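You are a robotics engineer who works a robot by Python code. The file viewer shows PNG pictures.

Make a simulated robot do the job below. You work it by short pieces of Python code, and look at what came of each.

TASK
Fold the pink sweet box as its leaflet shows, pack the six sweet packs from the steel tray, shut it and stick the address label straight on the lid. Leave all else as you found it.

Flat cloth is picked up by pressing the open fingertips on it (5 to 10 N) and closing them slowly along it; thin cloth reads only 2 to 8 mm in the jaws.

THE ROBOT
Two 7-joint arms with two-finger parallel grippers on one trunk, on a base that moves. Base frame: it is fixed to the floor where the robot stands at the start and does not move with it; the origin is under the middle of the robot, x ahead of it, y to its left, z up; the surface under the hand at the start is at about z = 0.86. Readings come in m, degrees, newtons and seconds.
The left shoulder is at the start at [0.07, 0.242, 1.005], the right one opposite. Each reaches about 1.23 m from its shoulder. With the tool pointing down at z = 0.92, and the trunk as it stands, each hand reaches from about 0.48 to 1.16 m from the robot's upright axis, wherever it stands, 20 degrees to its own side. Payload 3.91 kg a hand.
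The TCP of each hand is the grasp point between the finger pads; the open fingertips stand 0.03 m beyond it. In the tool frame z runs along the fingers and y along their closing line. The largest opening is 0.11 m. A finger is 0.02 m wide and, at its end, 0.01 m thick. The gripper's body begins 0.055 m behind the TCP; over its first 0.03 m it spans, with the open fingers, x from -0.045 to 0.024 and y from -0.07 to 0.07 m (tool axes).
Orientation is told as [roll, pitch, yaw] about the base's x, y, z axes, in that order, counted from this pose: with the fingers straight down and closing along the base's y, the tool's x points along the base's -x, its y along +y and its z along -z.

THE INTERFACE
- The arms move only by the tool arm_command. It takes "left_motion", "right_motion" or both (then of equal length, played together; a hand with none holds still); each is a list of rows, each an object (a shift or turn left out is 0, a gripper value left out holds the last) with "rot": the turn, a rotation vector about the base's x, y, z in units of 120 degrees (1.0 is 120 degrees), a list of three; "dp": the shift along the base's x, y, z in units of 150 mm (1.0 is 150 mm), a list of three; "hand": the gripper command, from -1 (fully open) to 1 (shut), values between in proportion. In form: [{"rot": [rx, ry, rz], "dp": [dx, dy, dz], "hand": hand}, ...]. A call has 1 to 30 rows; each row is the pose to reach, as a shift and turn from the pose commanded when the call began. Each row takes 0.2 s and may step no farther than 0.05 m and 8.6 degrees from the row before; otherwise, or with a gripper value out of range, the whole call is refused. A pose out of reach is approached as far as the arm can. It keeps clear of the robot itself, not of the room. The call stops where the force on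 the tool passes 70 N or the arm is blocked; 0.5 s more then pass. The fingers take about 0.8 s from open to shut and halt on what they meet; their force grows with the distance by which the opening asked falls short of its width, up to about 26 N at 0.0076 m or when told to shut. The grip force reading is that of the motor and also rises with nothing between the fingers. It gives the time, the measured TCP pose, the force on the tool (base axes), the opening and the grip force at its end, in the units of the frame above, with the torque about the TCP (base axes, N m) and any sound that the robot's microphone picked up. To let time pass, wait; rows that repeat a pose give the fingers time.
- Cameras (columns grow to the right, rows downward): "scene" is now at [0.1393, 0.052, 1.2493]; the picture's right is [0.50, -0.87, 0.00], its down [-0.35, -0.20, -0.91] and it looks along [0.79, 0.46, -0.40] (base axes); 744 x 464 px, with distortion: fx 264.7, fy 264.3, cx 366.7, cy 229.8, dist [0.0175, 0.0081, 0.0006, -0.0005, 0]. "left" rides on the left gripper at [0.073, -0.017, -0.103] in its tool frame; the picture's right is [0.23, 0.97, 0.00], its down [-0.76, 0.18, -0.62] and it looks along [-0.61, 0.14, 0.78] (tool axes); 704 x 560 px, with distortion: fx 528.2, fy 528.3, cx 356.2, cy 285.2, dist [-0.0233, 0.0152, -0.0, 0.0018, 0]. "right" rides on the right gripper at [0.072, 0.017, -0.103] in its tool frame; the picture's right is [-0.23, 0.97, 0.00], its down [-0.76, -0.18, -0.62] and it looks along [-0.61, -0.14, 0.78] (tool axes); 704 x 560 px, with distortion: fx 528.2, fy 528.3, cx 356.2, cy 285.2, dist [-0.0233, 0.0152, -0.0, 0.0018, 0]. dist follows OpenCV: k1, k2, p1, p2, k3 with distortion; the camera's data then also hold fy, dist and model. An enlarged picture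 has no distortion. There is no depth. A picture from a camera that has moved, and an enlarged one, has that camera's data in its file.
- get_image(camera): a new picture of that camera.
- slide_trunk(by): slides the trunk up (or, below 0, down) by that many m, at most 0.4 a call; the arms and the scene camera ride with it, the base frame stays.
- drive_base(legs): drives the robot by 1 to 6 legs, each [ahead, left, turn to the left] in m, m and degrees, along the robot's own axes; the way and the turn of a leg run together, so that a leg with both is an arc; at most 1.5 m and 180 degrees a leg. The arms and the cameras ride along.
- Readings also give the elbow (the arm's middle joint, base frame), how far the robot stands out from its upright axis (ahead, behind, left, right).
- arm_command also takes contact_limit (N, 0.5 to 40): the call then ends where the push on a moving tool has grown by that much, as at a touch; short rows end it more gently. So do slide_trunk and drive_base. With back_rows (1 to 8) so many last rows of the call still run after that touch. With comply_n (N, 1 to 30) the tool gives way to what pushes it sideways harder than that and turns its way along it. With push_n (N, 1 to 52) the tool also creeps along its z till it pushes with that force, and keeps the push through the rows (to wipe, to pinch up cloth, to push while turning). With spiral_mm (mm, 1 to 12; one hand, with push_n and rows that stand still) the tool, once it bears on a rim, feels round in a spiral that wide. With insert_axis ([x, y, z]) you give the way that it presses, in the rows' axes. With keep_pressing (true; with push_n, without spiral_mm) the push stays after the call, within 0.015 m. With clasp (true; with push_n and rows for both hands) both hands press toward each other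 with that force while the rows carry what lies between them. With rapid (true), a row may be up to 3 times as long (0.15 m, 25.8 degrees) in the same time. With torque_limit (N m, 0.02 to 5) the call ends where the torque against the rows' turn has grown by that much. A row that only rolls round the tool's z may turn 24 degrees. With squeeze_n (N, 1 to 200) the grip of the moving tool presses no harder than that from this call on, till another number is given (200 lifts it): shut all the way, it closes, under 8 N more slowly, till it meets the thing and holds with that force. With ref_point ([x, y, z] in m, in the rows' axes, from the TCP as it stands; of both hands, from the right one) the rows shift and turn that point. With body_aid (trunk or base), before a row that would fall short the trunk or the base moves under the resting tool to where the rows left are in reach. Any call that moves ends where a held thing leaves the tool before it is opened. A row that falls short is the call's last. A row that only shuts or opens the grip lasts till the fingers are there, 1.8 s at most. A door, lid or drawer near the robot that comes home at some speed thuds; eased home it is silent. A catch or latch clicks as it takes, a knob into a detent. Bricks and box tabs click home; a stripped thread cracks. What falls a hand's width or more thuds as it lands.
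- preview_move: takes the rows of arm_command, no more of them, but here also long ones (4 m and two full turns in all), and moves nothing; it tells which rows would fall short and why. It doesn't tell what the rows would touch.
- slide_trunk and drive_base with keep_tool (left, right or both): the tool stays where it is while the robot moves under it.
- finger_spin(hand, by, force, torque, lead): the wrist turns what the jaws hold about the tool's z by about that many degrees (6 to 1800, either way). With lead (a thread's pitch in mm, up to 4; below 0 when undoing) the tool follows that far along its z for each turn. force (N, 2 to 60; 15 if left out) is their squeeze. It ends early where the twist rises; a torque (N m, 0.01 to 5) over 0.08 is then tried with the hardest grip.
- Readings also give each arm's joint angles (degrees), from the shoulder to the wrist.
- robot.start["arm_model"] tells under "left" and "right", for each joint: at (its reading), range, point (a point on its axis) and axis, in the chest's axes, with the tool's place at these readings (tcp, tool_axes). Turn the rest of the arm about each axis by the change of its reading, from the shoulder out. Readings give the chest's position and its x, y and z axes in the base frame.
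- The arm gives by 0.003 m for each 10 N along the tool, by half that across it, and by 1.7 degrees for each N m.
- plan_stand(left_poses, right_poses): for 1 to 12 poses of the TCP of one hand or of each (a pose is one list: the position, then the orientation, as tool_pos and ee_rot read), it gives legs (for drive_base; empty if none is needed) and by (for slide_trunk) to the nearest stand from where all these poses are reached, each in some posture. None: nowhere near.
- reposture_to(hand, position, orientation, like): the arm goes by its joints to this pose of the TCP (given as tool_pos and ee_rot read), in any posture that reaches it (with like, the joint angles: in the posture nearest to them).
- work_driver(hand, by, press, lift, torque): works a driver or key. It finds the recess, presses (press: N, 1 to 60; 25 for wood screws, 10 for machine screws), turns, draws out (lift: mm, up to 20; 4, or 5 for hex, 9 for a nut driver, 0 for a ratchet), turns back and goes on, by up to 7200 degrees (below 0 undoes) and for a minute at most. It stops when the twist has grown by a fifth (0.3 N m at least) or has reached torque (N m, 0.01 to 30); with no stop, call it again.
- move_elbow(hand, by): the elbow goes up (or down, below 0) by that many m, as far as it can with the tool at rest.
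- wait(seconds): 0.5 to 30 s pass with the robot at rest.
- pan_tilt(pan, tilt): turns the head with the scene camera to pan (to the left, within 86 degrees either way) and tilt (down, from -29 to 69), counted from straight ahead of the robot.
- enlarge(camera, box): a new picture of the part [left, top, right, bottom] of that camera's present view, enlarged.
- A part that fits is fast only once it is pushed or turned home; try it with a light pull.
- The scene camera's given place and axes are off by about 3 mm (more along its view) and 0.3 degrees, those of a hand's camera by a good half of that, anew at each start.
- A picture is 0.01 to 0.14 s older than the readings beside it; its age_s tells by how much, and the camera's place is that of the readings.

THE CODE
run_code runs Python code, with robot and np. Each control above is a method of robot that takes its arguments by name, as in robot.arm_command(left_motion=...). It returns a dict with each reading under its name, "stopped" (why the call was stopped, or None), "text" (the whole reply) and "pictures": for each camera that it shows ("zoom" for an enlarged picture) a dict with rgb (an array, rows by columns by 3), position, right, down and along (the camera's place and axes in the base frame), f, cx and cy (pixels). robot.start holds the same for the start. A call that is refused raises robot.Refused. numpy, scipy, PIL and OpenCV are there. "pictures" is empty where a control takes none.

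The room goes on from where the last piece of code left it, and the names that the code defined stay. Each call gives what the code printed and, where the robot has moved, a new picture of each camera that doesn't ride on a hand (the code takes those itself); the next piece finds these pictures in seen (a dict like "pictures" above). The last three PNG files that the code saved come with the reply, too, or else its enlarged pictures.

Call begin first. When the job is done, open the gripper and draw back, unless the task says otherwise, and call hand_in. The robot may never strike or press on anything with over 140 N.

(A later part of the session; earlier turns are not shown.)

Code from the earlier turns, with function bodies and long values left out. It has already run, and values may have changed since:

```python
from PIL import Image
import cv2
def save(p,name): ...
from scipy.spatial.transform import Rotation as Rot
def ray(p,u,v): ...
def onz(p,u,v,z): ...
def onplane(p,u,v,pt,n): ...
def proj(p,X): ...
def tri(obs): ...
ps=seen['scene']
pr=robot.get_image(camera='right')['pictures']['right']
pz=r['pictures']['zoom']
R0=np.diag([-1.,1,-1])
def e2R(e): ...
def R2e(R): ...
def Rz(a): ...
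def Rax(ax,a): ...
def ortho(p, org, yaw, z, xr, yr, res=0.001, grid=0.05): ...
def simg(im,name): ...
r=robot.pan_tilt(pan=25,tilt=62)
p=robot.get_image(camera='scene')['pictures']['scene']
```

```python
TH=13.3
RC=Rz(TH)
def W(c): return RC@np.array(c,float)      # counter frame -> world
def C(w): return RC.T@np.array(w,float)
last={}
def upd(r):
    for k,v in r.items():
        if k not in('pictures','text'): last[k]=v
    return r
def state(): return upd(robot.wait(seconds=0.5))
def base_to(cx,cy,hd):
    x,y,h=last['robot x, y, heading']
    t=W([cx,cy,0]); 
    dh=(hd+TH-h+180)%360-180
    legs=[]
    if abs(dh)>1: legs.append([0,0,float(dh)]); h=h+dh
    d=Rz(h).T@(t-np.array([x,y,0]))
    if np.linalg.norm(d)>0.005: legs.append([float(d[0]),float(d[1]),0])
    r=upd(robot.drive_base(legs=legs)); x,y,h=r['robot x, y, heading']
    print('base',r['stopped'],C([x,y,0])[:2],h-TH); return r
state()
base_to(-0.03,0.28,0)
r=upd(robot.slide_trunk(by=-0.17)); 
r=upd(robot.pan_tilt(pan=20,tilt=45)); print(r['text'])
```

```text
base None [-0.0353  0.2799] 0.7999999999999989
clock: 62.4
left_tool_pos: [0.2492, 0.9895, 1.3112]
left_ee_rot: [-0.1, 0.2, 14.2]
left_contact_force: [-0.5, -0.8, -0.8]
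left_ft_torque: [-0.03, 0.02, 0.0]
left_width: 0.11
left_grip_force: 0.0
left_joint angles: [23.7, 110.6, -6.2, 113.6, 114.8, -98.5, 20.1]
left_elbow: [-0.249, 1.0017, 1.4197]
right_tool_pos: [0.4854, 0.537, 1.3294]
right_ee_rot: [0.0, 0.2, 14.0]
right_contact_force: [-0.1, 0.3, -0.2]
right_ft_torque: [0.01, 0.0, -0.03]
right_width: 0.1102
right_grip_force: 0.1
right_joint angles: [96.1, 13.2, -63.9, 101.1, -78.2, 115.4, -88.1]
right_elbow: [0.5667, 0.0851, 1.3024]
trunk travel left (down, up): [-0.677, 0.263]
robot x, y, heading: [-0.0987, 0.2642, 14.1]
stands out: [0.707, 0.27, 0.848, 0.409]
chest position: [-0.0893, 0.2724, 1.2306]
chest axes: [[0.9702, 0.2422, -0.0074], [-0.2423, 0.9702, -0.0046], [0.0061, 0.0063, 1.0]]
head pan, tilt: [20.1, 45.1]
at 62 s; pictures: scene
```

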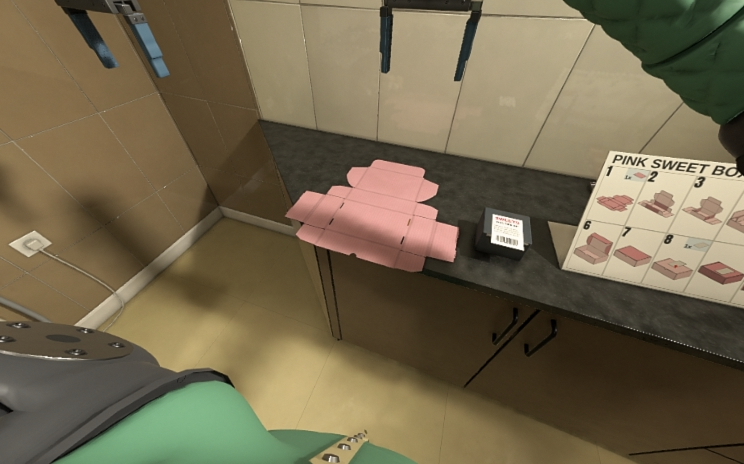

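```python
def Rzy(z,y):
    z=np.array(z,float); z/=np.linalg.norm(z); y=np.array(y,float); y-=z*(y@z); y/=np.linalg.norm(y)
    return np.stack([np.cross(y,z),y,z],1)
def Rd(yaw=0,pitch=0,roll=0):
    # down-pointing tool: roll about own z, then lean 'pitch' so fingers point toward heading 'yaw'
    return Rz(yaw)@Rax([0,1,0],-pitch)@Rz(roll)@R0
def pose(h): return C(last[h+'_tool_pos']), RC.T@e2R(last[h+'_ee_rot'])
def tip(h): p,R=pose(h); return p+0.03*R[:,2]
def force(h): return C(last[h+'_contact_force'])
cmd={}
def wid2h(w): return float(np.clip(1-2*w/0.11,-1,1))
def mkrows(h,wps,step,astep,start):
    p0,Rs=start; rows=[]; pp,Rp=p0,Rs
    segs=[]
    for wp in wps:
        p=np.array(wp[0],float) if wp[0] is not None else pp
        R=wp[1] if len(wp)>1 and wp[1] is not None else Rp
        g=wp[2] if len(wp)>2 else None
        rv=Rot.from_matrix(R@Rp.T).as_rotvec()
        n=max(1,int(np.ceil(max(np.linalg.norm(p-pp)/step,np.degrees(np.linalg.norm(rv))/astep)-1e-6)))
        segs.append((pp,Rp,p,rv,g,n)); pp,Rp=p,R
    return segs
def expand(segs,ns):
    out=[]
    for (pp,Rp,p,rv,g,_),n in zip(segs,ns):
        for i in range(1,n+1):
            out.append((pp+(p-pp)*i/n,Rot.from_rotvec(rv*i/n).as_matrix()@Rp,g))
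    return out
def torow(P,start):
    p,R,g=P; p0,Rs=start
    d={'dp':[float(v) for v in W(p-p0)/0.15],'rot':[float(v) for v in W(Rot.from_matrix(R@Rs.T).as_rotvec())/np.radians(120)]}
    if g is not None: d['hand']=float(g)
    return d
def rep(h):
    p,R=pose(h)
    print(h[0],'tcp',p.round(4),'tip',tip(h).round(4),'z',R[:,2].round(2),'y',R[:,1].round(2),'F',force(h).round(1),'w',last[h+'_width'],'gf',last[h+'_grip_force'])
def mv(left=None,right=None,step=0.03,astep=6,frm='meas',preview=False,quiet=False,**kw):
    H={h:w for h,w in(('left',left),('right',right)) if w is not None}
    st={h:(cmd[h] if frm=='cmd' and h in cmd else pose(h)) for h in H}
    S={h:mkrows(h,H[h],step,astep,st[h]) for h in H}
    if len(H)==2:
        assert len(S['left'])==len(S['right'])
        ns=[max(a[5],b[5]) for a,b in zip(S['left'],S['right'])]
    else: ns=[a[5] for a in list(S.values())[0]]
    E={h:expand(S[h],ns) for h in H}; N=sum(ns)
    if preview:
        idx=sorted(set(np.linspace(0,N-1,min(N,30)).round().astype(int)))
        r=robot.preview_move(**{h+'_motion':[torow(E[h][i],st[h]) for i in idx] for h in H}); print(r['text']); return r
    i=0
    while i<N:
        j=min(N,i+30)
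        r=upd(robot.arm_command(**{h+'_motion':[torow(P,st[h]) for P in E[h][i:j]] for h in H},**kw))
        for h in H: st[h]=cmd[h]=E[h][j-1][:2]
        extra=[l for l in r['text'].split('\n') if not any(l.startswith(k) for k in('clock','left_','right_','trunk travel','robot x','stands out','chest','head pan'))]
        if extra: print('  >>',extra)
        if r['stopped']:
            print('STOPPED',r['stopped'])
            for h in H: cmd[h]=pose(h)
            break
        bad=[h for h in H if np.linalg.norm(pose(h)[0]-cmd[h][0])>0.012]
        if bad and 'push_n' not in kw:
            print('SHORT',bad,[(pose(h)[0]-cmd[h][0]).round(3) for h in bad]); break
        i=j
    if not quiet:
        for h in H: rep(h)
    return r
def T(tp,R,g=None): return (np.array(tp,float)-0.03*R[:,2],R,g)   # waypoint by fingertip
def cam(c,name=None,rot=True):
    p=robot.get_image(camera=c)['pictures'][c]
    if name: simg(np.ascontiguousarray(p['rgb'][::-1,::-1]) if (rot and c!='scene' and p['down'][2]>0) else p['rgb'],name)
    return p
def zoom(c,box,name=None):
    p=robot.enlarge(camera=c,box=[int(b) for b in box])['pictures']['zoom']
    if name: simg(np.ascontiguousarray(p['rgb'][::-1,::-1]) if (c!='scene' and p['down'][2]>0) else p['rgb'],name)
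    return p
def zoomat(c,Xc,half,name=None):
    p=robot.get_image(camera=c)['pictures'][c]; h,w=p['rgb'].shape[:2]
    u,v=proj(p,W(Xc))[0]; a=half; b=half*h/w
    u=np.clip(u,a,w-a); v=np.clip(v,b,h-b)
    return zoom(c,[u-a,v-b,u+a,v+b],name)
rep('left');rep('right')
mv(right=[([0.62,0.47,1.08],Rd(0,-10))])
p1=cam('right','a.png')
zoomat('scene',[0.72,0.52,0.86],110,'b.png')
```

```text
l tcp [0.4702 0.9056 1.3112] tip [0.47   0.9056 1.2812] z [-0. -0. -1.] y [-0.02  1.   -0.  ] F [-0.7 -0.7 -0.8] w 0.11 gf 0.0
r tcp [0.5959 0.4109 1.3294] tip [0.5958 0.4109 1.2994] z [-0. -0. -1.] y [-0.01  1.    0.  ] F [-0.   0.3 -0.2] w 0.1102 gf 0.1
  >> ["right joints allow a turn about the tool's z of: [310.0, -80.0]"]
r tcp [0.6165 0.4685 1.0806] tip [0.6114 0.4685 1.051 ] z [-0.17 -0.   -0.99] y [-0.  1. -0.] F [0.2 0.1 0.4] w 0.1102 gf 0.0
at 65 s; pictures: scene, a.png, b.png
```

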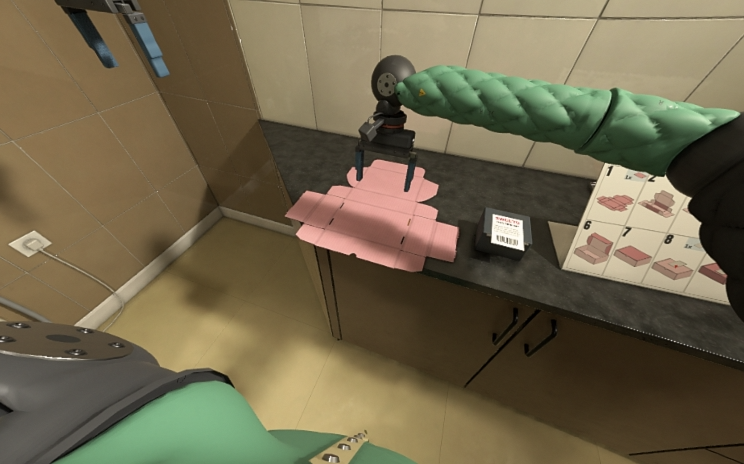

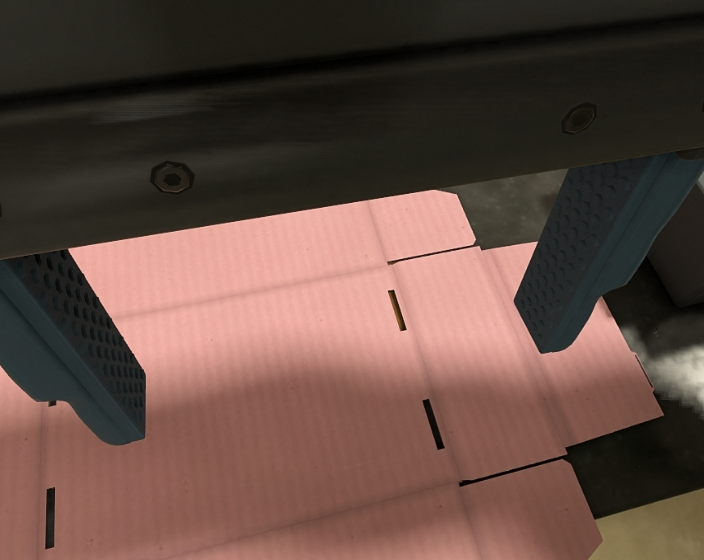

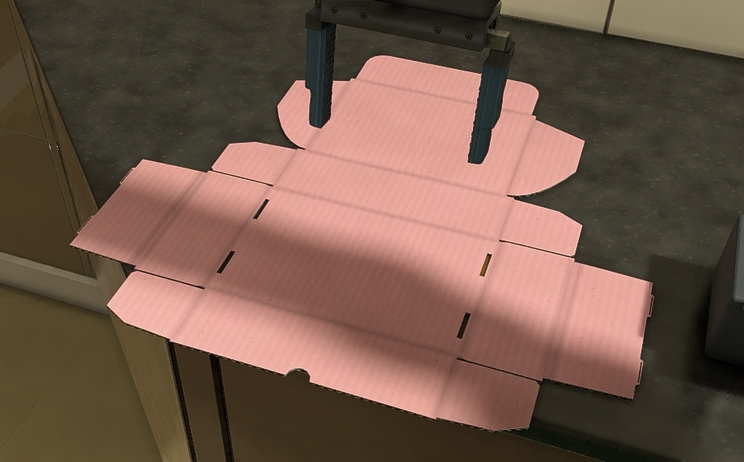

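```python
mv(right=[([0.47,0.42,1.05],Rd(0,30)),([0.45,0.42,0.93],Rd(0,35))])
p2=cam('right','a.png')
zoomat('right',[0.66,0.36,0.86],130,'b.png')
zoomat('right',[0.60,0.55,0.86],160,'c.png')
print(last['right_joint angles'],C(last['right_elbow']))
```

```text
>> ["right joints allow a turn about the tool's z of: [250.0, -140.0]"]
r tcp [0.4511 0.4192 0.9314] tip [0.4684 0.419  0.9069] z [ 0.57 -0.01 -0.82] y [ 0.  1. -0.] F [-1.   0.4 -0.3] w 0.1102 gf 0.0
[92.2, 8.2, -110.3, 131.4, -130.3, 95.2, -51.7] [0.5815 0.0009 1.2387]
at 68 s; pictures: scene, a.png, b.png, c.png
```

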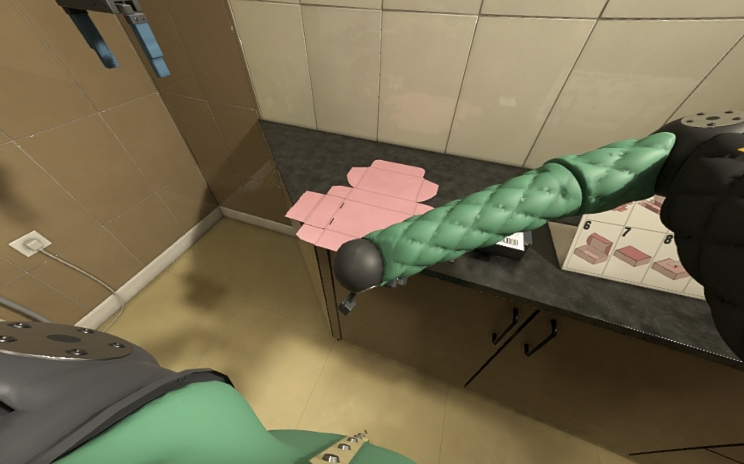

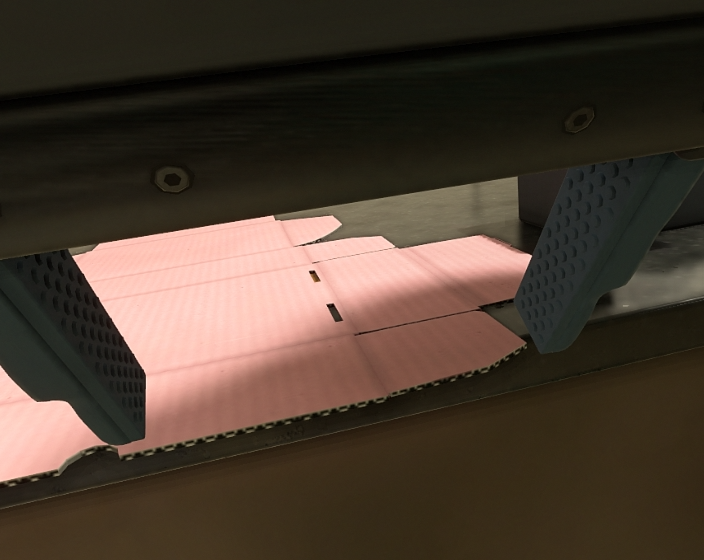

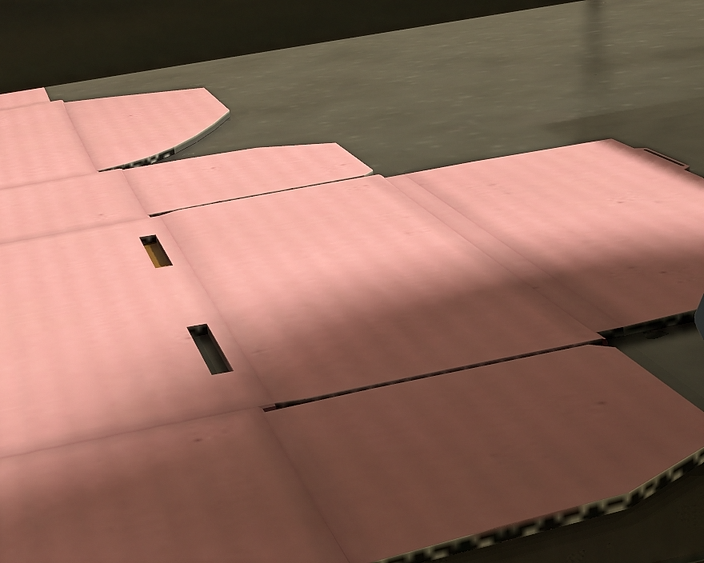

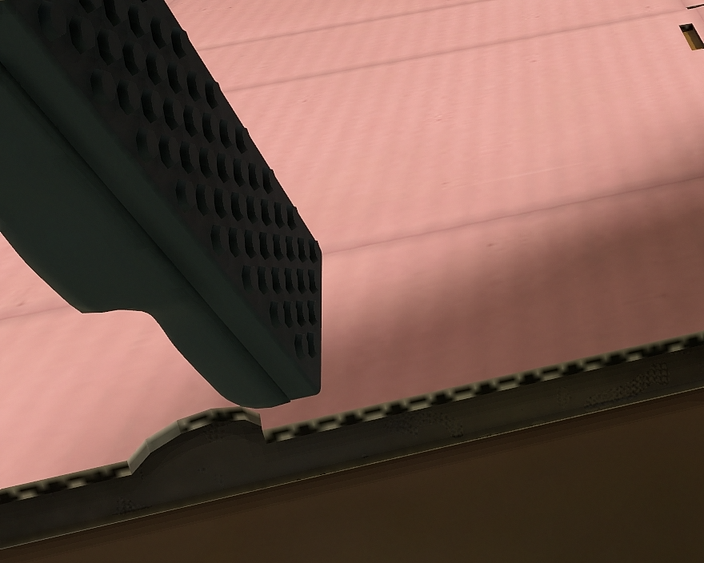

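```python
mv(left=[([0.66,0.60,1.10],Rd(0,0),wid2h(0.08)),T([0.70,0.525,0.90],Rd(0,0))])
pl=cam('left','a.png')
mv(left=[T([0.70,0.525,0.85],Rd(0,0))],step=0.005,contact_limit=4)
print(last['left_joint angles'],C(last['left_elbow']))
```

```text
>> ["left joints allow a turn about the tool's z of: [230.0, -120.0]"]
l tcp [0.6997 0.5232 0.9301] tip [0.6998 0.523  0.9001] z [ 0.   -0.01 -1.  ] y [-0.    1.   -0.01] F [-0.2 -0.3  0.2] w 0.0801 gf 0.2
  >> ["left joints allow a turn about the tool's z of: [230.0, -110.0]", "stopped in row 10 (left hand): the force on the tool changed by as much as was asked; the commanded pose now lies on the row's line, as far along as the tool got"]
STOPPED stopped in row 10 (left hand): the force on the tool changed by as much as was asked; the commanded pose now lies on the row's line, as far along as the tool got
l tcp [0.7    0.5246 0.8928] tip [0.6999 0.5247 0.8628] z [-0.  0. -1.] y [0.01 1.   0.  ] F [1.  0.8 0.1] w 0.0801 gf 0.1
[-63.6, 144.4, 36.8, 108.1, 102.3, -49.7, 56.9] [0.4477 0.8269 1.4079]
at 76 s; pictures: scene, a.png
```

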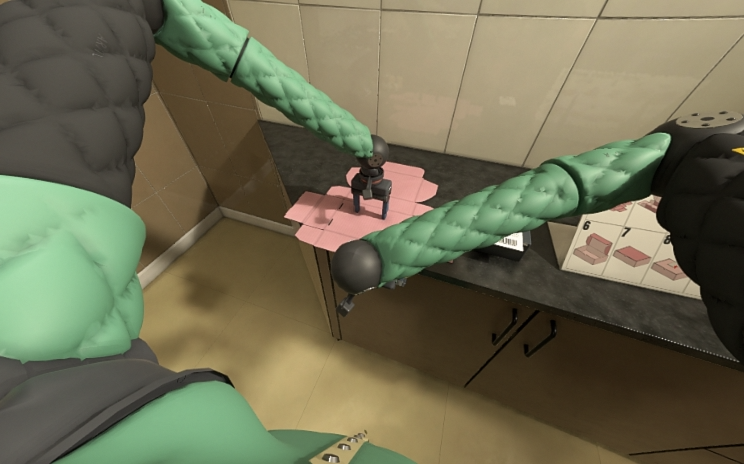

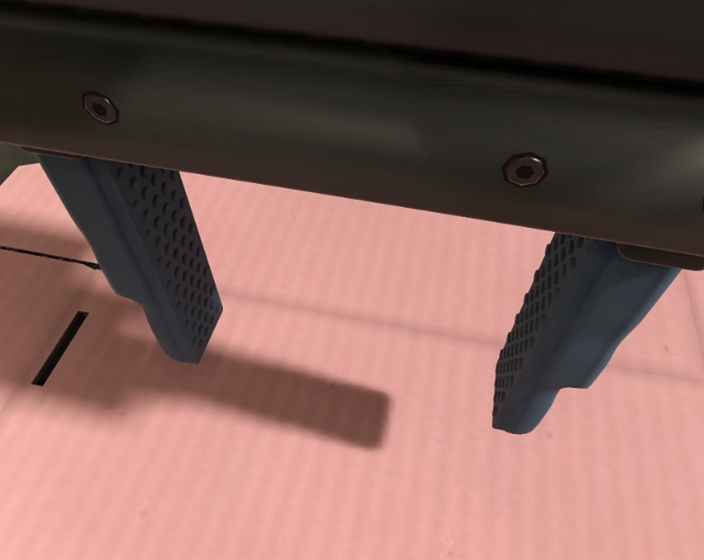

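```python
AM=robot.start['arm_model']
def fk(h,q):
    m=AM[h]; R=np.eye(3); t=np.zeros(3); pts=[]; axs=[]
    for i in range(7):
        a=np.array(m['axis'][i]); p=np.array(m['point'][i])
        pts.append(R@p+t); axs.append(R@a)
        Ri=Rax(a,q[i]-m['at'][i]); t=R@(p-Ri@p)+t; R=R@Ri
    return R@np.array(m['tcp'])+t, R@np.array(m['tool_axes']).T, np.array(pts), np.array(axs)
def chest(): return C(last['chest position']), RC.T@np.array(last['chest axes']).T
def fkC(h,q,ch=None):
    c,Rc=ch or chest(); p,R,pts,ax=fk(h,q); return Rc@p+c,Rc@R,pts@Rc.T+c,ax@Rc.T
def ik(h,p,R,q0,ch=None,it=120):
    q=np.array(q0,float); rg=np.array(AM[h]['range'])
    for k in range(it):
        pp,RR,pts,ax=fkC(h,q,ch)
        e=np.r_[p-pp,0.3*Rot.from_matrix(R@RR.T).as_rotvec()]
        if np.linalg.norm(e)<3e-4: return q,True
        J=np.vstack([np.cross(ax,pp-pts).T,0.3*ax.T])
        dq=J.T@np.linalg.solve(J@J.T+1e-3*np.eye(6),e)
        s=np.abs(dq).max(); dq*=min(1,0.3/s)
        q=np.clip(q+np.degrees(dq),rg[:,0]+2,rg[:,1]-2)
    return q,False
def postures(h,p,R,n=40,ch=None):
    rg=np.array(AM[h]['range']); out=[]; rs=np.random.RandomState(0)
    for i in range(n):
        q,ok=ik(h,np.array(p,float),R,rs.uniform(rg[:,0],rg[:,1]),ch,it=60)
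        if ok:
            out.append((float(np.minimum(q-rg[:,0],rg[:,1]-q).min()),q,fkC(h,q,ch)[2][3]))
    out.sort(key=lambda a:-a[0]); return out
for h in('left','right'):
    p,R,pts,_=fkC(h,last[h+'_joint angles']); print(p,pose(h)[0],pts[3],C(last[h+'_elbow']))
def orthoC(p,z,xr,yr,res=0.001,grid=0.05): return ortho(p,(0,0),TH,z,xr,yr,res,grid)
simg(orthoC(p1,0.8625,(0.5,0.85),(0.22,0.68),res=0.0005),'a.png')
simg(orthoC(pz,0.8625,(0.48,1.08),(0.05,0.85),res=0.0008),'b.png')
```

```text
[0.695  0.5225 0.8987] [0.7    0.5246 0.8928] [0.454  0.8243 1.4065] [0.4477 0.8269 1.4079]
[0.4476 0.4145 0.9353] [0.4515 0.4188 0.9316] [0.5857 0.0056 1.237 ] [0.5784 0.0074 1.2387]
at 76 s; pictures: a.png, b.png
```

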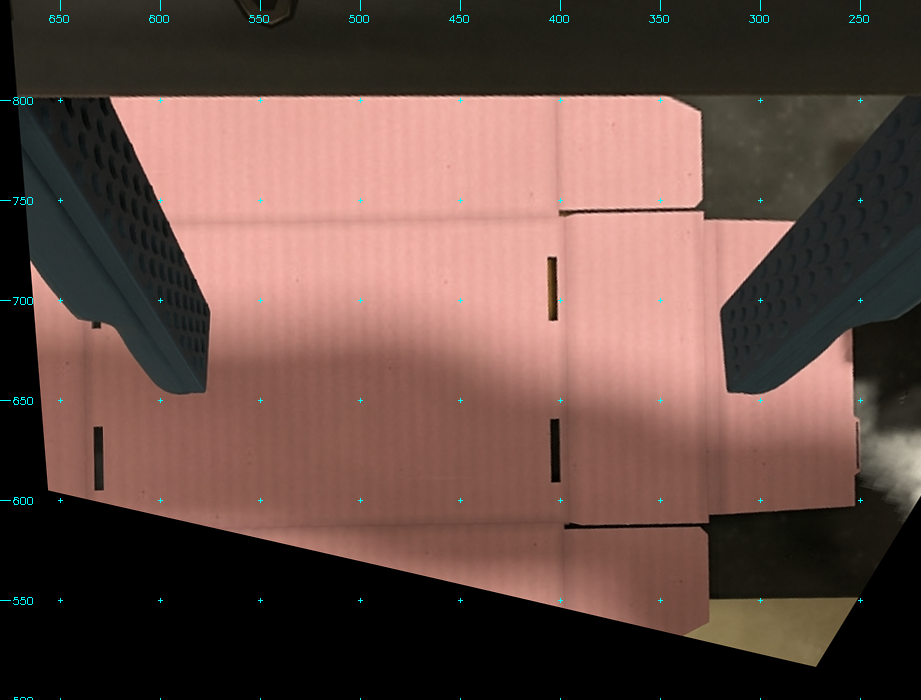

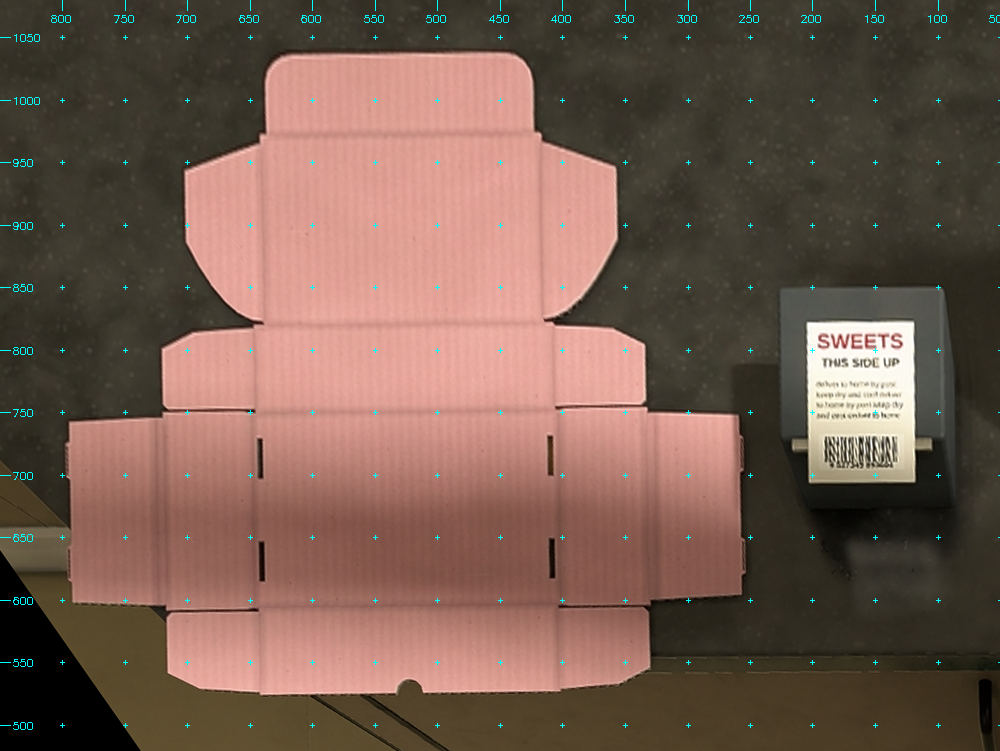

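```python
simg(orthoC(pl,0.8625,(0.6,0.85),(0.42,0.72),res=0.0005),'a.png')
mv(left=[T([0.70,0.517,0.88],Rd(0,0))])
r=upd(robot.move_elbow(hand='left',by=-0.2)); print(r['stopped'],last['left_joint angles'],C(last['left_elbow'])); rep('left')
for m,q,e in postures('right',[0.52,0.517,0.85],Rd(0,60))[:10]: print(round(m),q.round(),e.round(2))
```

```text
>> ["left joints allow a turn about the tool's z of: [230.0, -110.0]"]
l tcp [0.6978 0.518  0.9117] tip [0.6979 0.5181 0.8817] z [ 0.    0.01 -1.  ] y [-0.01  1.    0.01] F [ 0.5  0.6 -1.8] w 0.0801 gf 0.1
None [-65.3, 141.5, 42.4, 108.9, 99.4, -54.8, 59.0] [0.4423 0.8446 1.3902]
l tcp [0.699  0.5185 0.91  ] tip [0.6991 0.5187 0.88  ] z [ 0.    0.01 -1.  ] y [-0.01  1.    0.01] F [-0.4 -1.1  0.5] w 0.0801 gf 0.0
20 [ 15.  -3. -63. 113. -41. -91.  54.] [0.2  0.1  0.72]
19 [ 23.   1. -69. 113. -35. -96.  61.] [0.27 0.07 0.74]
10 [  40.    5.  -83.  113.  -20. -105.   78.] [0.39 0.03 0.82]
7 [  37.    4.  -81.  113.  157.  104. -105.] [0.37 0.04 0.8 ]
7 [  37.    4.  -81.  113.  157.  104. -105.] [0.37 0.04 0.8 ]
7 [  50.    5.  -92.  113.  -11. -108.   89.] [0.46 0.03 0.88]
7 [ -5. -16. -48. 113. -53. -72.  36.] [0.02 0.22 0.72]
6 [  59.    4.  -99.  113.   -2. -109.   99.] [0.5  0.04 0.94]
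5 [ -6. -18. -47. 113. -54. -70.  35.] [0.01 0.23 0.73]
3 [ 105.  -20. -135.  113. -137.   88.  -29.] [0.53 0.26 1.34]
at 77 s; pictures: scene, a.png
```

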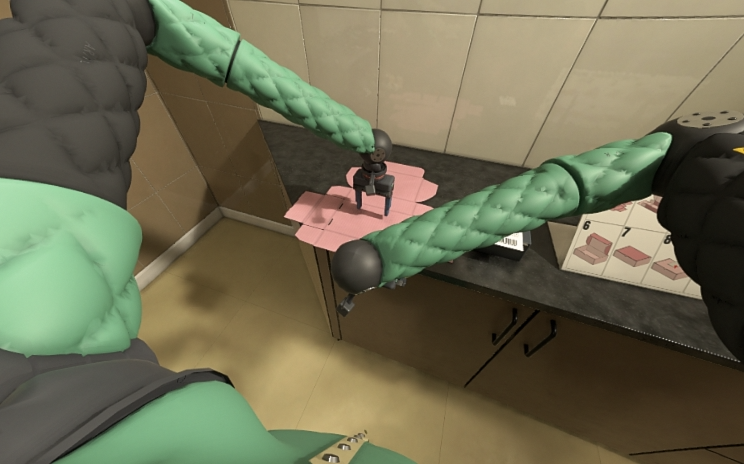

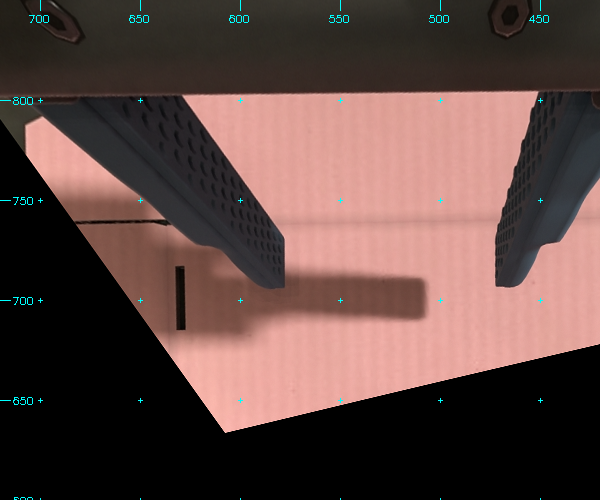

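```python
def show(h,p,R,n=6,ch=None):
    print(h,np.round(p,3),'z',R[:,2].round(2),'y',R[:,1].round(2))
    for m,q,e in postures(h,p,R,ch=ch)[:n]: print('   ',round(m),q.round(),e.round(2))
show('left',[0.70,0.517,0.893],Rd(0,0),10)
show('left',[0.52,0.517,0.85],Rd(0,60))
show('right',[0.70,0.517,0.893],Rd(0,0))
show('right',[0.52,0.517,0.85],Rd(35,55))
```

```text
left [0.7   0.517 0.893] z [ 0.  0. -1.] y [0. 1. 0.]
    37 [  93.   48. -110.  107.   86.  -72.   59.] [0.42 0.9  1.24]
    20 [ 60.  47. -68. 107.  71. -95.  54.] [0.38 0.9  1.05]
    19 [ 59.  47. -67. 107.  71. -96.  54.] [0.38 0.9  1.05]
    18 [ 106.   42. -129.  107.  -86.   60. -121.] [0.44 0.87 1.33]
    13 [  52.   44.  -56.  107.   66. -102.   52.] [0.37 0.88 1.  ]
    11 [  49.   43.  -52.  107.   64. -104.   50.] [0.36 0.87 0.98]
    10 [  48.   42.  -51.  107. -117.  105. -130.] [0.36 0.87 0.97]
    6 [  44.   39.  -44.  107. -121.  109. -133.] [0.35 0.85 0.94]
    2 [  40.   36.  -39.  107. -125.  113. -135.] [0.35 0.83 0.91]
    2 [ 117.   33. -145.  107.  -75.   47. -124.] [0.46 0.81 1.41]
left [0.52  0.517 0.85 ] z [ 0.87  0.   -0.5 ] y [0. 1. 0.]
    4 [-16. -15.   6. 140.   3. -63. -18.] [-0.07  0.38  0.72]
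    4 [ 40.  63. -81. 140. -13. -75.  89.] [0.21 0.99 1.02]
    4 [ 36.  63. -77. 140. -13. -75.  87.] [0.2  0.99 1.01]
    4 [-17.   2.  -3. 140.  -2. -63.   3.] [-0.08  0.54  0.7 ]
    4 [-17.  -4.   1. 140.   0. -63.  -5.] [-0.08  0.48  0.71]
    4 [  62.   62. -106.  140.  -12.  -78.  100.] [0.28 0.99 1.09]
right [0.7   0.517 0.893] z [ 0.  0. -1.] y [0. 1. 0.]
    28 [  83.    5.  -97.   83.  -97.   82. -100.] [0.58 0.04 1.16]
    27 [  89.    4. -105.   83.   91.  -75.   81.] [0.59 0.05 1.21]
    27 [  89.    4. -105.   83.  -89.   75.  -99.] [0.59 0.05 1.21]
    25 [  94.    2. -111.   83.  -84.   70. -100.] [0.58 0.06 1.25]
    12 [  62.    2.  -70.   83. -121.  103. -107.] [0.53 0.06 0.99]
    9 [  59.    1.  -66.   83.   55. -106.   71.] [0.51 0.07 0.97]
right [0.52  0.517 0.85 ] z [ 0.67  0.47 -0.57] y [-0.57  0.82  0.  ]
    25 [ 32.  12. -72. 119.  -3. -76.  47.] [ 0.34 -0.04  0.78]
    25 [ 30.  12. -70. 119.  -4. -76.  45.] [ 0.33 -0.03  0.78]
    25 [  79.   10. -114.  119.    9.  -73.   99.] [ 0.57 -0.01  1.11]
    25 [ 42.  15. -81. 119.  -0. -77.  58.] [ 0.41 -0.06  0.84]
    12 [ -2. -11. -42. 119. -13. -70.   2.] [0.05 0.16 0.7 ]
    7 [ -7. -16. -38. 119. -14. -68.  -7.] [0.01 0.21 0.72]
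at 77 s; pictures: none, as the robot has not moved
```

```python
mv(left=[([0.66,0.60,1.18],Rd(0,0))],right=[([0.40,0.30,1.02],Rd(20,40))])
base_to(-0.13,0.28,0.8)
def repost(h,p,R,like=None):
    kw=dict(hand=h,position=[float(v) for v in W(p)],orientation=[float(v) for v in R2e(RC@R)])
    if like is not None: kw['like']=[float(v) for v in like]
    r=upd(robot.reposture_to(**kw)); print(r['stopped'],last[h+'_joint angles'],C(last[h+'_elbow']).round(2)); rep(h); return r
q,ok=ik('left',np.array([0.56,0.60,1.16]),Rd(0,0),[93,48,-110,107,86,-72,59]); print(q,ok)
repost('left',[0.56,0.60,1.16],Rd(0,0),q)
print(last['right_joint angles'],C(last['right_elbow']))
```

```text
>> ['right hand out of reach, approached as far as the arm can: row 7 (row 7: joint 4 at its end (1 is at the shoulder); short by 0.01 m and 1.0 degrees)', "left joints allow a turn about the tool's z of: [220.0, -130.0]", "right joints allow a turn about the tool's z of: [260.0, -150.0]"]
SHORT ['left', 'right'] [array([ 0.013, -0.026, -0.081]), array([ 0.02 ,  0.045, -0.033])]
l tcp [0.6733 0.5741 1.0987] tip [0.6734 0.5742 1.0687] z [ 0.  0. -1.] y [-0.01  1.    0.  ] F [ 0.4 -0.1  0. ] w 0.0801 gf 0.0
r tcp [0.4197 0.3447 0.9871] tip [0.4378 0.3489 0.9636] z [ 0.6   0.14 -0.78] y [-0.22  0.98  0.01] F [0.7 0.5 0.3] w 0.1102 gf 0.1
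base None [-0.1289  0.2806] 0.6999999999999993
[ 111.3197   58.9951 -103.2401  112.952   102.0454  -90.4771   51.9887] True
None [108.6, 59.6, -98.6, 114.3, 101.2, -92.7, 53.3] [0.22 0.97 1.32]
l tcp [0.5605 0.6001 1.1602] tip [0.5605 0.6    1.1302] z [ 0. -0. -1.] y [ 0.  1. -0.] F [ 0.7 -0.3  0.2] w 0.0801 gf 0.1
[98.5, 16.7, -111.3, 144.8, -135.1, 91.7, -58.7] [ 0.4686 -0.0756  1.2961]
at 93 s; pictures: scene
```

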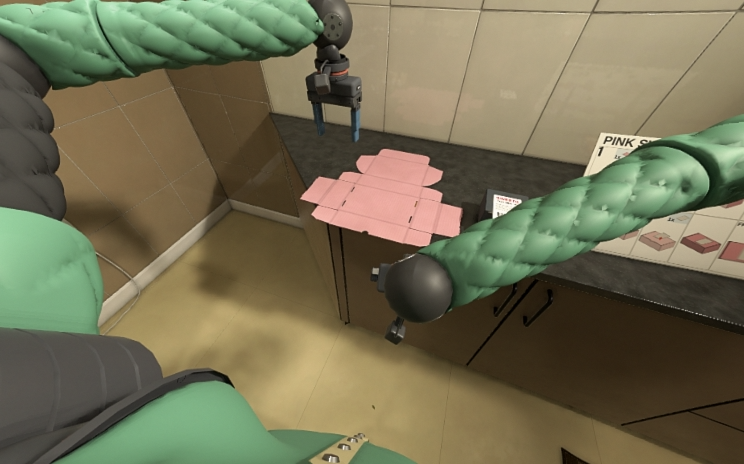

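```python
ZB=0.8625
def press(h,n=12):
    r=upd(robot.arm_command(**{h+'_motion':[{'dp':[0,0,0]}]*4},push_n=n,keep_pressing=True)); print(r['stopped']); rep(h); return r
mv(left=[T([0.69,0.517,0.95],Rd(0,0)),T([0.69,0.517,0.868],Rd(0,0))])
press('left',12)
Rr=Rd(20,55)
mv(right=[T([0.47,0.44,0.90],Rr,1),T([0.49,0.475,0.825],Rr,1)])
print(last['right_joint angles'],C(last['right_elbow']))
cam('right','a.png');
```

```text
>> ["left joints allow a turn about the tool's z of: [220.0, -120.0]"]
l tcp [0.691  0.5154 0.8975] tip [0.6909 0.5154 0.8675] z [-0. -0. -1.] y [-0.01  1.    0.  ] F [-0.3 -0.3  0.1] w 0.0801 gf 0.1
None
l tcp [0.6912 0.5157 0.8931] tip [0.6911 0.5157 0.8631] z [-0. -0. -1.] y [-0.01  1.    0.  ] F [-2.3  0.3 13.3] w 0.0801 gf 0.1
  >> ["right joints allow a turn about the tool's z of: [230.0, -140.0]"]
r tcp [0.4676 0.4673 0.8411] tip [0.4907 0.4757 0.8238] z [ 0.77  0.28 -0.58] y [-0.34  0.94  0.  ] F [-0.3 -0.9 -0.5] w 0.0 gf 20.2
[91.2, 5.6, -125.3, 119.1, -163.5, 79.2, -59.7] [0.4853 0.0242 1.22  ]
at 100 s; pictures: scene, a.png
```

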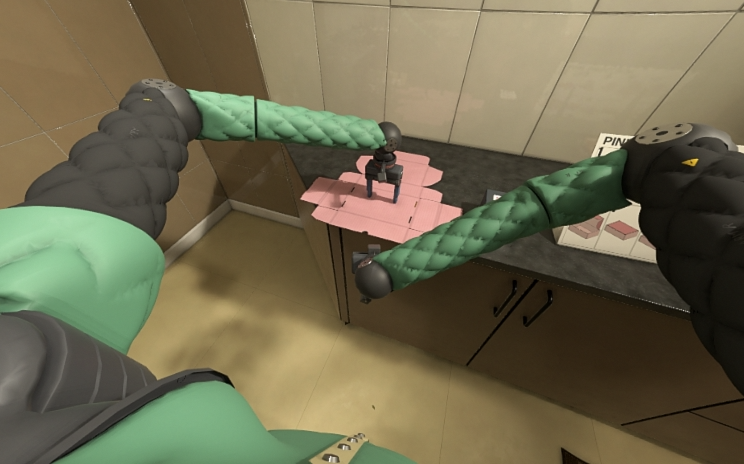

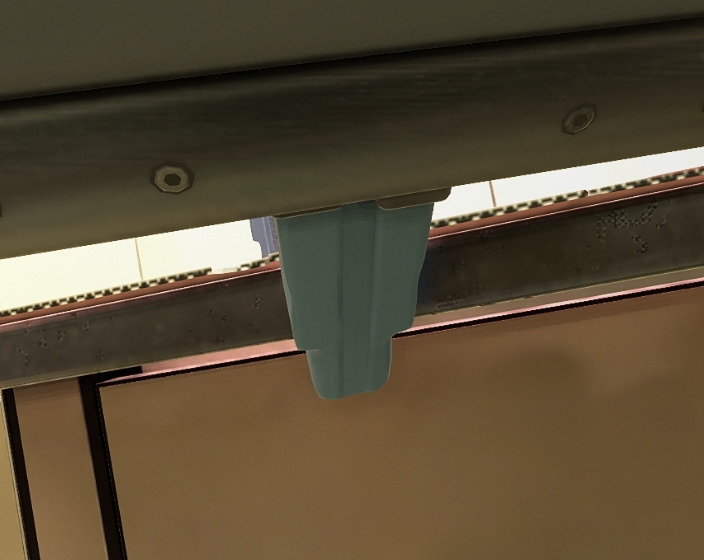

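```python
def arc_tip(th,r=0.05,off=0.011,H=(0.587,0.861),y=0.485):
    t=np.radians(th); return [H[0]-r*np.cos(t)-off*np.sin(t),y,H[1]+r*np.sin(t)-off*np.cos(t)]
mv(right=[T([0.531,0.485,0.825],Rr),T([0.531,0.485,0.878],Rr)],step=0.008,contact_limit=12)
rep('left')
cam('right','a.png')
for th in(45,60,75,90):
    mv(right=[T(arc_tip(th),Rr)],step=0.008,contact_limit=12)
rep('left')
zoomat('scene',[0.68,0.52,0.88],100,'b.png')
mv(right=[T([0.50,0.46,0.93],Rr)],step=0.015)
state()
zoomat('scene',[0.68,0.52,0.88],100,'c.png');
```

```text
>> ["right joints allow a turn about the tool's z of: [250.0, -150.0]"]
r tcp [0.5073 0.4768 0.895 ] tip [0.5303 0.4853 0.8777] z [ 0.77  0.28 -0.58] y [-0.35  0.94  0.  ] F [-0.3  0.4 -4.8] w 0.0 gf 20.1
l tcp [0.6914 0.5177 0.8949] tip [0.6914 0.5177 0.8649] z [ 0.  0. -1.] y [-0.01  1.    0.  ] F [ 2.3  1.9 14.4] w 0.0801 gf 0.0
  >> ["right joints allow a turn about the tool's z of: [250.0, -140.0]"]
r tcp [0.5181 0.4757 0.9058] tip [0.5413 0.484  0.8887] z [ 0.77  0.28 -0.57] y [-0.34  0.94 -0.  ] F [-6.8  0.3 -1.8] w 0.0 gf 20.3
  >> ["right joints allow a turn about the tool's z of: [260.0, -140.0]"]
r tcp [0.5302 0.4765 0.9158] tip [0.5533 0.4847 0.8985] z [ 0.77  0.27 -0.58] y [-0.34  0.94 -0.  ] F [-4.1 -3.7 -4. ] w 0.0 gf 20.9
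  >> ["right joints allow a turn about the tool's z of: [260.0, -140.0]"]
r tcp [0.5399 0.4772 0.9239] tip [0.5629 0.4856 0.9066] z [ 0.77  0.28 -0.58] y [-0.34  0.94 -0.  ] F [-5.1 -2.2 -2.4] w 0.0 gf 20.9
  >> ["right joints allow a turn about the tool's z of: [260.0, -140.0]"]
r tcp [0.553  0.4778 0.9284] tip [0.5761 0.4863 0.9111] z [ 0.77  0.28 -0.58] y [-0.35  0.94  0.  ] F [-4.5  1.  -3.9] w 0.0 gf 21.0
l tcp [0.6933 0.5169 0.8954] tip [0.6934 0.5169 0.8654] z [ 0.  0. -1.] y [-0.01  1.    0.  ] F [ 4.1  0.3 12.2] w 0.0801 gf 0.0
  >> ["right joints allow a turn about the tool's z of: [260.0, -100.0]"]
r tcp [0.4794 0.4503 0.9492] tip [0.5026 0.4589 0.9322] z [ 0.77  0.29 -0.57] y [-0.35  0.94  0.  ] F [-0.  -0.6  0.6] w 0.0 gf 20.4
at 110 s; pictures: scene, a.png, b.png, c.png
```

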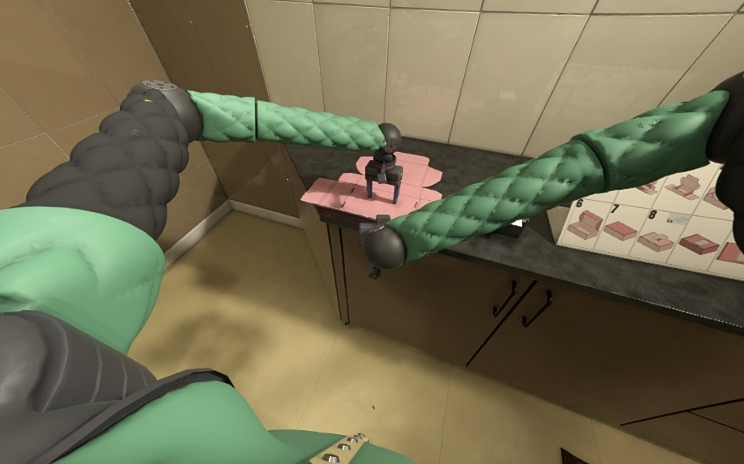

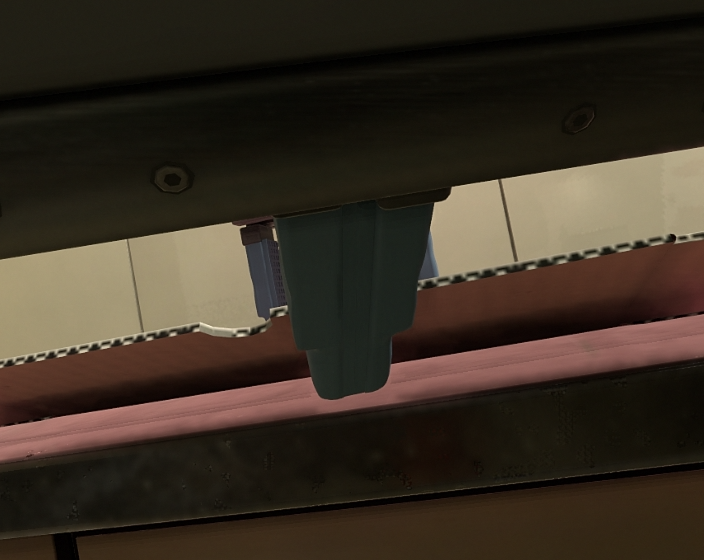

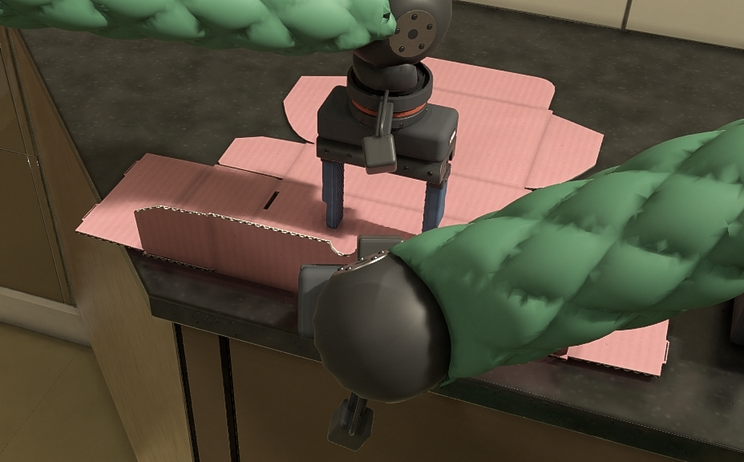

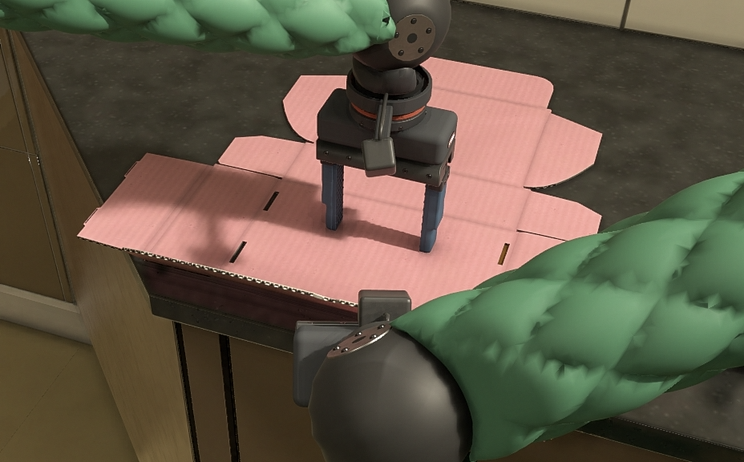

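```python
BOX=dict(x=0.6645,y=0.517,yaw=0.9)
def bw(P,B=None):
    B=B or BOX; return np.array(P,float)@Rz(B['yaw']).T+np.array([B['x'],B['y'],0.861])
def wb(P,B=None):
    B=B or BOX; return (np.array(P,float)-np.array([B['x'],B['y'],0.861]))@Rz(B['yaw'])
def panels(a):
    g=lambda k:a.get(k,0); out={}
    def fr(par,o,u,ang):
        # child frame: hinge origin o and outward u in parent's plane coords, folded by ang
        O,M=par; u=np.array([*u,0.]); n=np.array([0,0,1.]); v=np.cross(n,u); t=np.radians(ang)
        u2=u*np.cos(t)+n*np.sin(t); return (O+M@np.array([*o,0.]),M@np.stack([u2,v,np.cross(u2,v)],1))
    def poly(f,pts): return np.array([f[0]+f[1]@np.array([*p,0.]) for p in pts])
    b=(np.zeros(3),np.eye(3)); out['base']=poly(b,[(-.077,-.12),(.077,-.12),(.077,.12),(-.077,.12)])
    rect=lambda l,w:[(0,-w),(l,-w),(l,w),(0,w)]
    for nm,s in(('F',-1),('B',1)):
        f=fr(b,(s*.077,0),(s,0),g(nm)); out[nm]=poly(f,rect(.069,.118))
        for sd,t in(('L',1),('R',-1)):
            k=t*s; e=fr(f,(0,k*.118),(0,k),g(nm+sd))
            out[nm+sd]=poly(e,[(0,-k*.003),(.072,-k*.003),(.072,-k*.052),(.05,-k*.063),(0,-k*.066)])
        if nm=='B':
            l=fr(f,(.069,0),(1,0),g('lid')); out['lid']=poly(l,rect(.151,.111))
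            out['tuck']=poly(fr(l,(.151,0),(1,0),g('tuck')),[(0,-.107),(.05,-.107),(.064,-.09),(.064,.09),(.05,.107),(0,.107)])
            for sd,k in(('L',1),('R',-1)):
                out['D'+sd]=poly(fr(l,(0,k*.111),(0,k),g('D'+sd)),[(0,-k*.003),(.025,-k*.010),(.045,-k*.033),(.061,-k*.066),(.061,-k*.124),(0,-k*.145)])
    for sd,k in(('L',1),('R',-1)):
        o=fr(b,(0,k*.12),(0,k),g('S'+sd)); out['S'+sd]=poly(o,rect(.068,.078))
        m=fr(o,(.068,0),(1,0),g('M'+sd)); out['M'+sd]=poly(m,rect(.008,.074))
        i=fr(m,(.008,0),(1,0),g('I'+sd)); out['I'+sd]=poly(i,[(0,-.074),(.067,-.071),(.067,.071),(0,.074)])
    return out
def over(p,a,name,B=None,only=None,rot=None):
    im=np.ascontiguousarray(p['rgb'].copy())
    for k,P in panels(a).items():
        if only and k not in only: continue
        Pw=bw(P,B)@RC.T
        if ((Pw-p['position'])@p['along']).min()<0.03: continue
        uv=proj(p,Pw); cv2.polylines(im,[np.round(uv*16).astype(np.int32)],True,(0,255,255),1,cv2.LINE_AA,4)
    if rot is None: rot=p['down'][2]>0
    if rot: im=np.ascontiguousarray(im[::-1,::-1])
    simg(im,name)
mv(right=[([0.42,0.30,1.10],Rd(20,30))])
q,ok=ik('right',np.array([0.44,0.30,1.10]),Rd(30,20),[85,10,-105,110,60,-75,90]); print(q,ok)
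repost('right',[0.44,0.30,1.10],Rd(30,20),q)
mv(right=[([0.56,0.30,1.02],Rd(70,10),-1)])
p=cam('right'); over(p,dict(F=50),'a.png')
```

```text
>> ["right joints allow a turn about the tool's z of: [280.0, -120.0]"]
r tcp [0.4195 0.3038 1.0986] tip [0.4337 0.309  1.0727] z [ 0.47  0.17 -0.86] y [-0.34  0.94 -0.  ] F [-0.5  0.2  0.1] w 0.0 gf 20.2
[101.893   33.8508 -95.981  131.3977  78.9272 -76.9958  70.5011] True
None [100.2, 34.7, -93.7, 132.6, 78.3, -78.6, 70.8] [ 0.4  -0.23  1.31]
r tcp [0.4402 0.3002 1.0994] tip [0.449  0.3054 1.0712] z [ 0.29  0.17 -0.94] y [-0.5   0.87  0.  ] F [ 0.2 -0.7  0.5] w 0.0 gf 20.5
  >> ["right joints allow a turn about the tool's z of: [160.0, -180.0]"]
r tcp [0.56   0.3006 1.0203] tip [0.5619 0.3054 0.9907] z [ 0.06  0.16 -0.99] y [-0.94  0.34 -0.01] F [ 0.1 -0.4  0.3] w 0.1097 gf 0.0
at 120 s; pictures: scene, a.png
```

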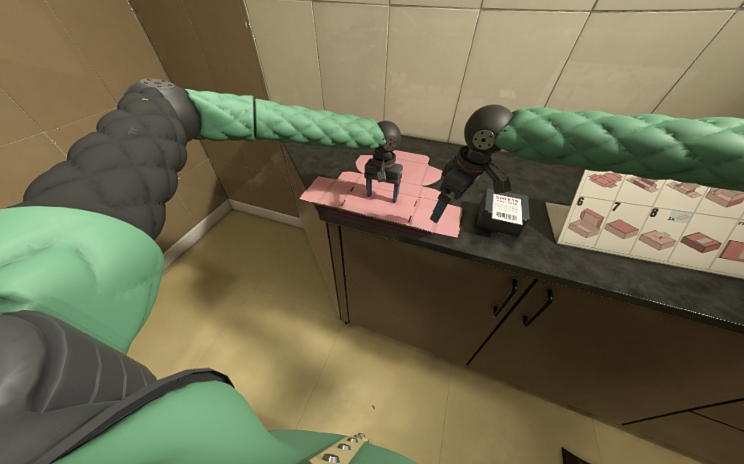

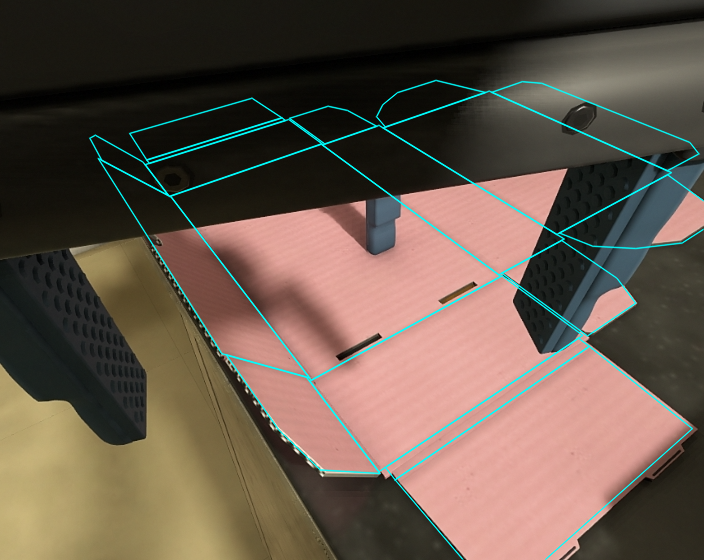

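```python
from scipy.spatial import cKDTree
def boxpts(x,y,z,d=0.005):
    ax=[np.linspace(a,b,max(2,int(abs(b-a)/d)+1)) for a,b in(x,y,z)]
    G=np.stack(np.meshgrid(*ax,indexing='ij'),-1).reshape(-1,3)
    m=np.zeros(len(G),bool)
    for i in range(3): m|=np.isclose(G[:,i],ax[i][0])|np.isclose(G[:,i],ax[i][-1])
    return G[m]
def sph(c,r,n=400):
    i=np.arange(n)+.5; ph=np.arccos(1-2*i/n); t=np.pi*(1+5**.5)*i
    return np.array(c)+r*np.stack([np.cos(t)*np.sin(ph),np.sin(t)*np.sin(ph),np.cos(ph)],1)
def gparts(h,w):
    s=-1 if h=='left' else 1
    f=[]
    for k in(1,-1):
        f+=[boxpts((-.01,.01),(k*w/2,k*(w/2+.010)),(0.008,.03),0.0025),boxpts((-.01,.01),(k*w/2,k*(w/2+.016)),(-.055,.008),0.004)]
    body=np.vstack([boxpts((-.045,.024),(-.07,.07),(-.085,-.055)),boxpts((-.04,.035),(-.065,.065),(-.125,-.085),0.007),sph((0,0,-.14),.042),sph((0,0,-.19),.055)])
    camp=np.vstack([boxpts((.058,.10),(s*.017-.02,s*.017+.02),(-.135,-.093)),boxpts((.03,.08),(s*.012-.006,s*.012+.006),(-.15,-.135))])
    return dict(fing=np.vstack(f),body=body,cam=camp)
def gpts(h,p,R,w): return {k:v@R.T+p for k,v in gparts(h,w).items()}
def fill(P,d=0.004):
    out=[]
    for i in range(1,len(P)-1):
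        a,b,c=P[0],P[i],P[i+1]; n=int(max(np.linalg.norm(b-a),np.linalg.norm(c-a),np.linalg.norm(c-b))/d)+1
        u,v=np.meshgrid(np.arange(n+1),np.arange(n+1)); m=u+v<=n
        out.append(a+np.outer(u[m]/n,b-a)+np.outer(v[m]/n,c-a))
    return np.vstack(out)
def clear(h,wp,w,a=None,other=None,B=None,thr=0.02):
    G=gpts(h,np.array(wp[0]),wp[1],w); res={}
    obs={}
    if a is not None: obs.update({k:bw(fill(P),B) for k,P in panels(a).items()})
    if other is not None:
        o='left' if h=='right' else 'right'
        op,oR,ow=(*pose(o),last[o+'_width']) if other is True else other
        obs.update({'o_'+k:v for k,v in gpts(o,np.array(op),oR,ow).items()})
    obs['disp']=boxpts((0.665,0.80),(0.095,0.22),(0.86,0.95),0.008)
    for gk,gp in G.items():
        t=cKDTree(gp)
        for k,v in obs.items():
            d=t.query(v,distance_upper_bound=thr)[0].min()
            if d<thr: res[gk+'-'+k]=int(round(d*1000))
        m=(gp[:,0]>0.549)&(gp[:,1]-gp[:,0]<0.125)
        if m.any() and gp[m,2].min()-0.8595<thr: res[gk+'-counter']=int(round((gp[m,2].min()-0.8595)*1000))
    return res
Rr=Rd(12,58)
for th,off in((50,.016),(70,.011),(90,.009),(110,.006),(128,.004)):
    print(th,clear('right',T(arc_tip(th,0.052,off),Rr),0,dict(F=th),True,thr=0.04))
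mv(right=[([0.45,0.36,1.0],Rd(30,35),1),T([0.50,0.475,0.90],Rr,1)])
print(last['right_joint angles'],C(last['right_elbow']))
press('left',20);
```

```text
50 {'fing-F': 6}
70 {'fing-F': 3, 'fing-counter': 38}
90 {'fing-F': 3}
110 {'fing-F': 4}
128 {'fing-base': 35, 'fing-F': 2, 'fing-counter': 36, 'body-o_cam': 24}
  >> ["right joints allow a turn about the tool's z of: [140.0, -160.0]"]
r tcp [0.4753 0.4686 0.9167] tip [0.5001 0.474  0.9008] z [ 0.83  0.18 -0.53] y [-0.21  0.98  0.  ] F [-1.1 -0.4 -0.1] w 0.0 gf 20.4
[76.9, 12.4, -104.8, 121.0, 12.4, -94.7, 102.4] [ 0.4655 -0.0315  1.1031]
None
l tcp [0.6924 0.5158 0.8927] tip [0.6925 0.5158 0.8627] z [ 0.  0. -1.] y [-0.01  1.    0.  ] F [-0.9  2.1 21.5] w 0.0801 gf 0.0
at 124 s; pictures: scene
```

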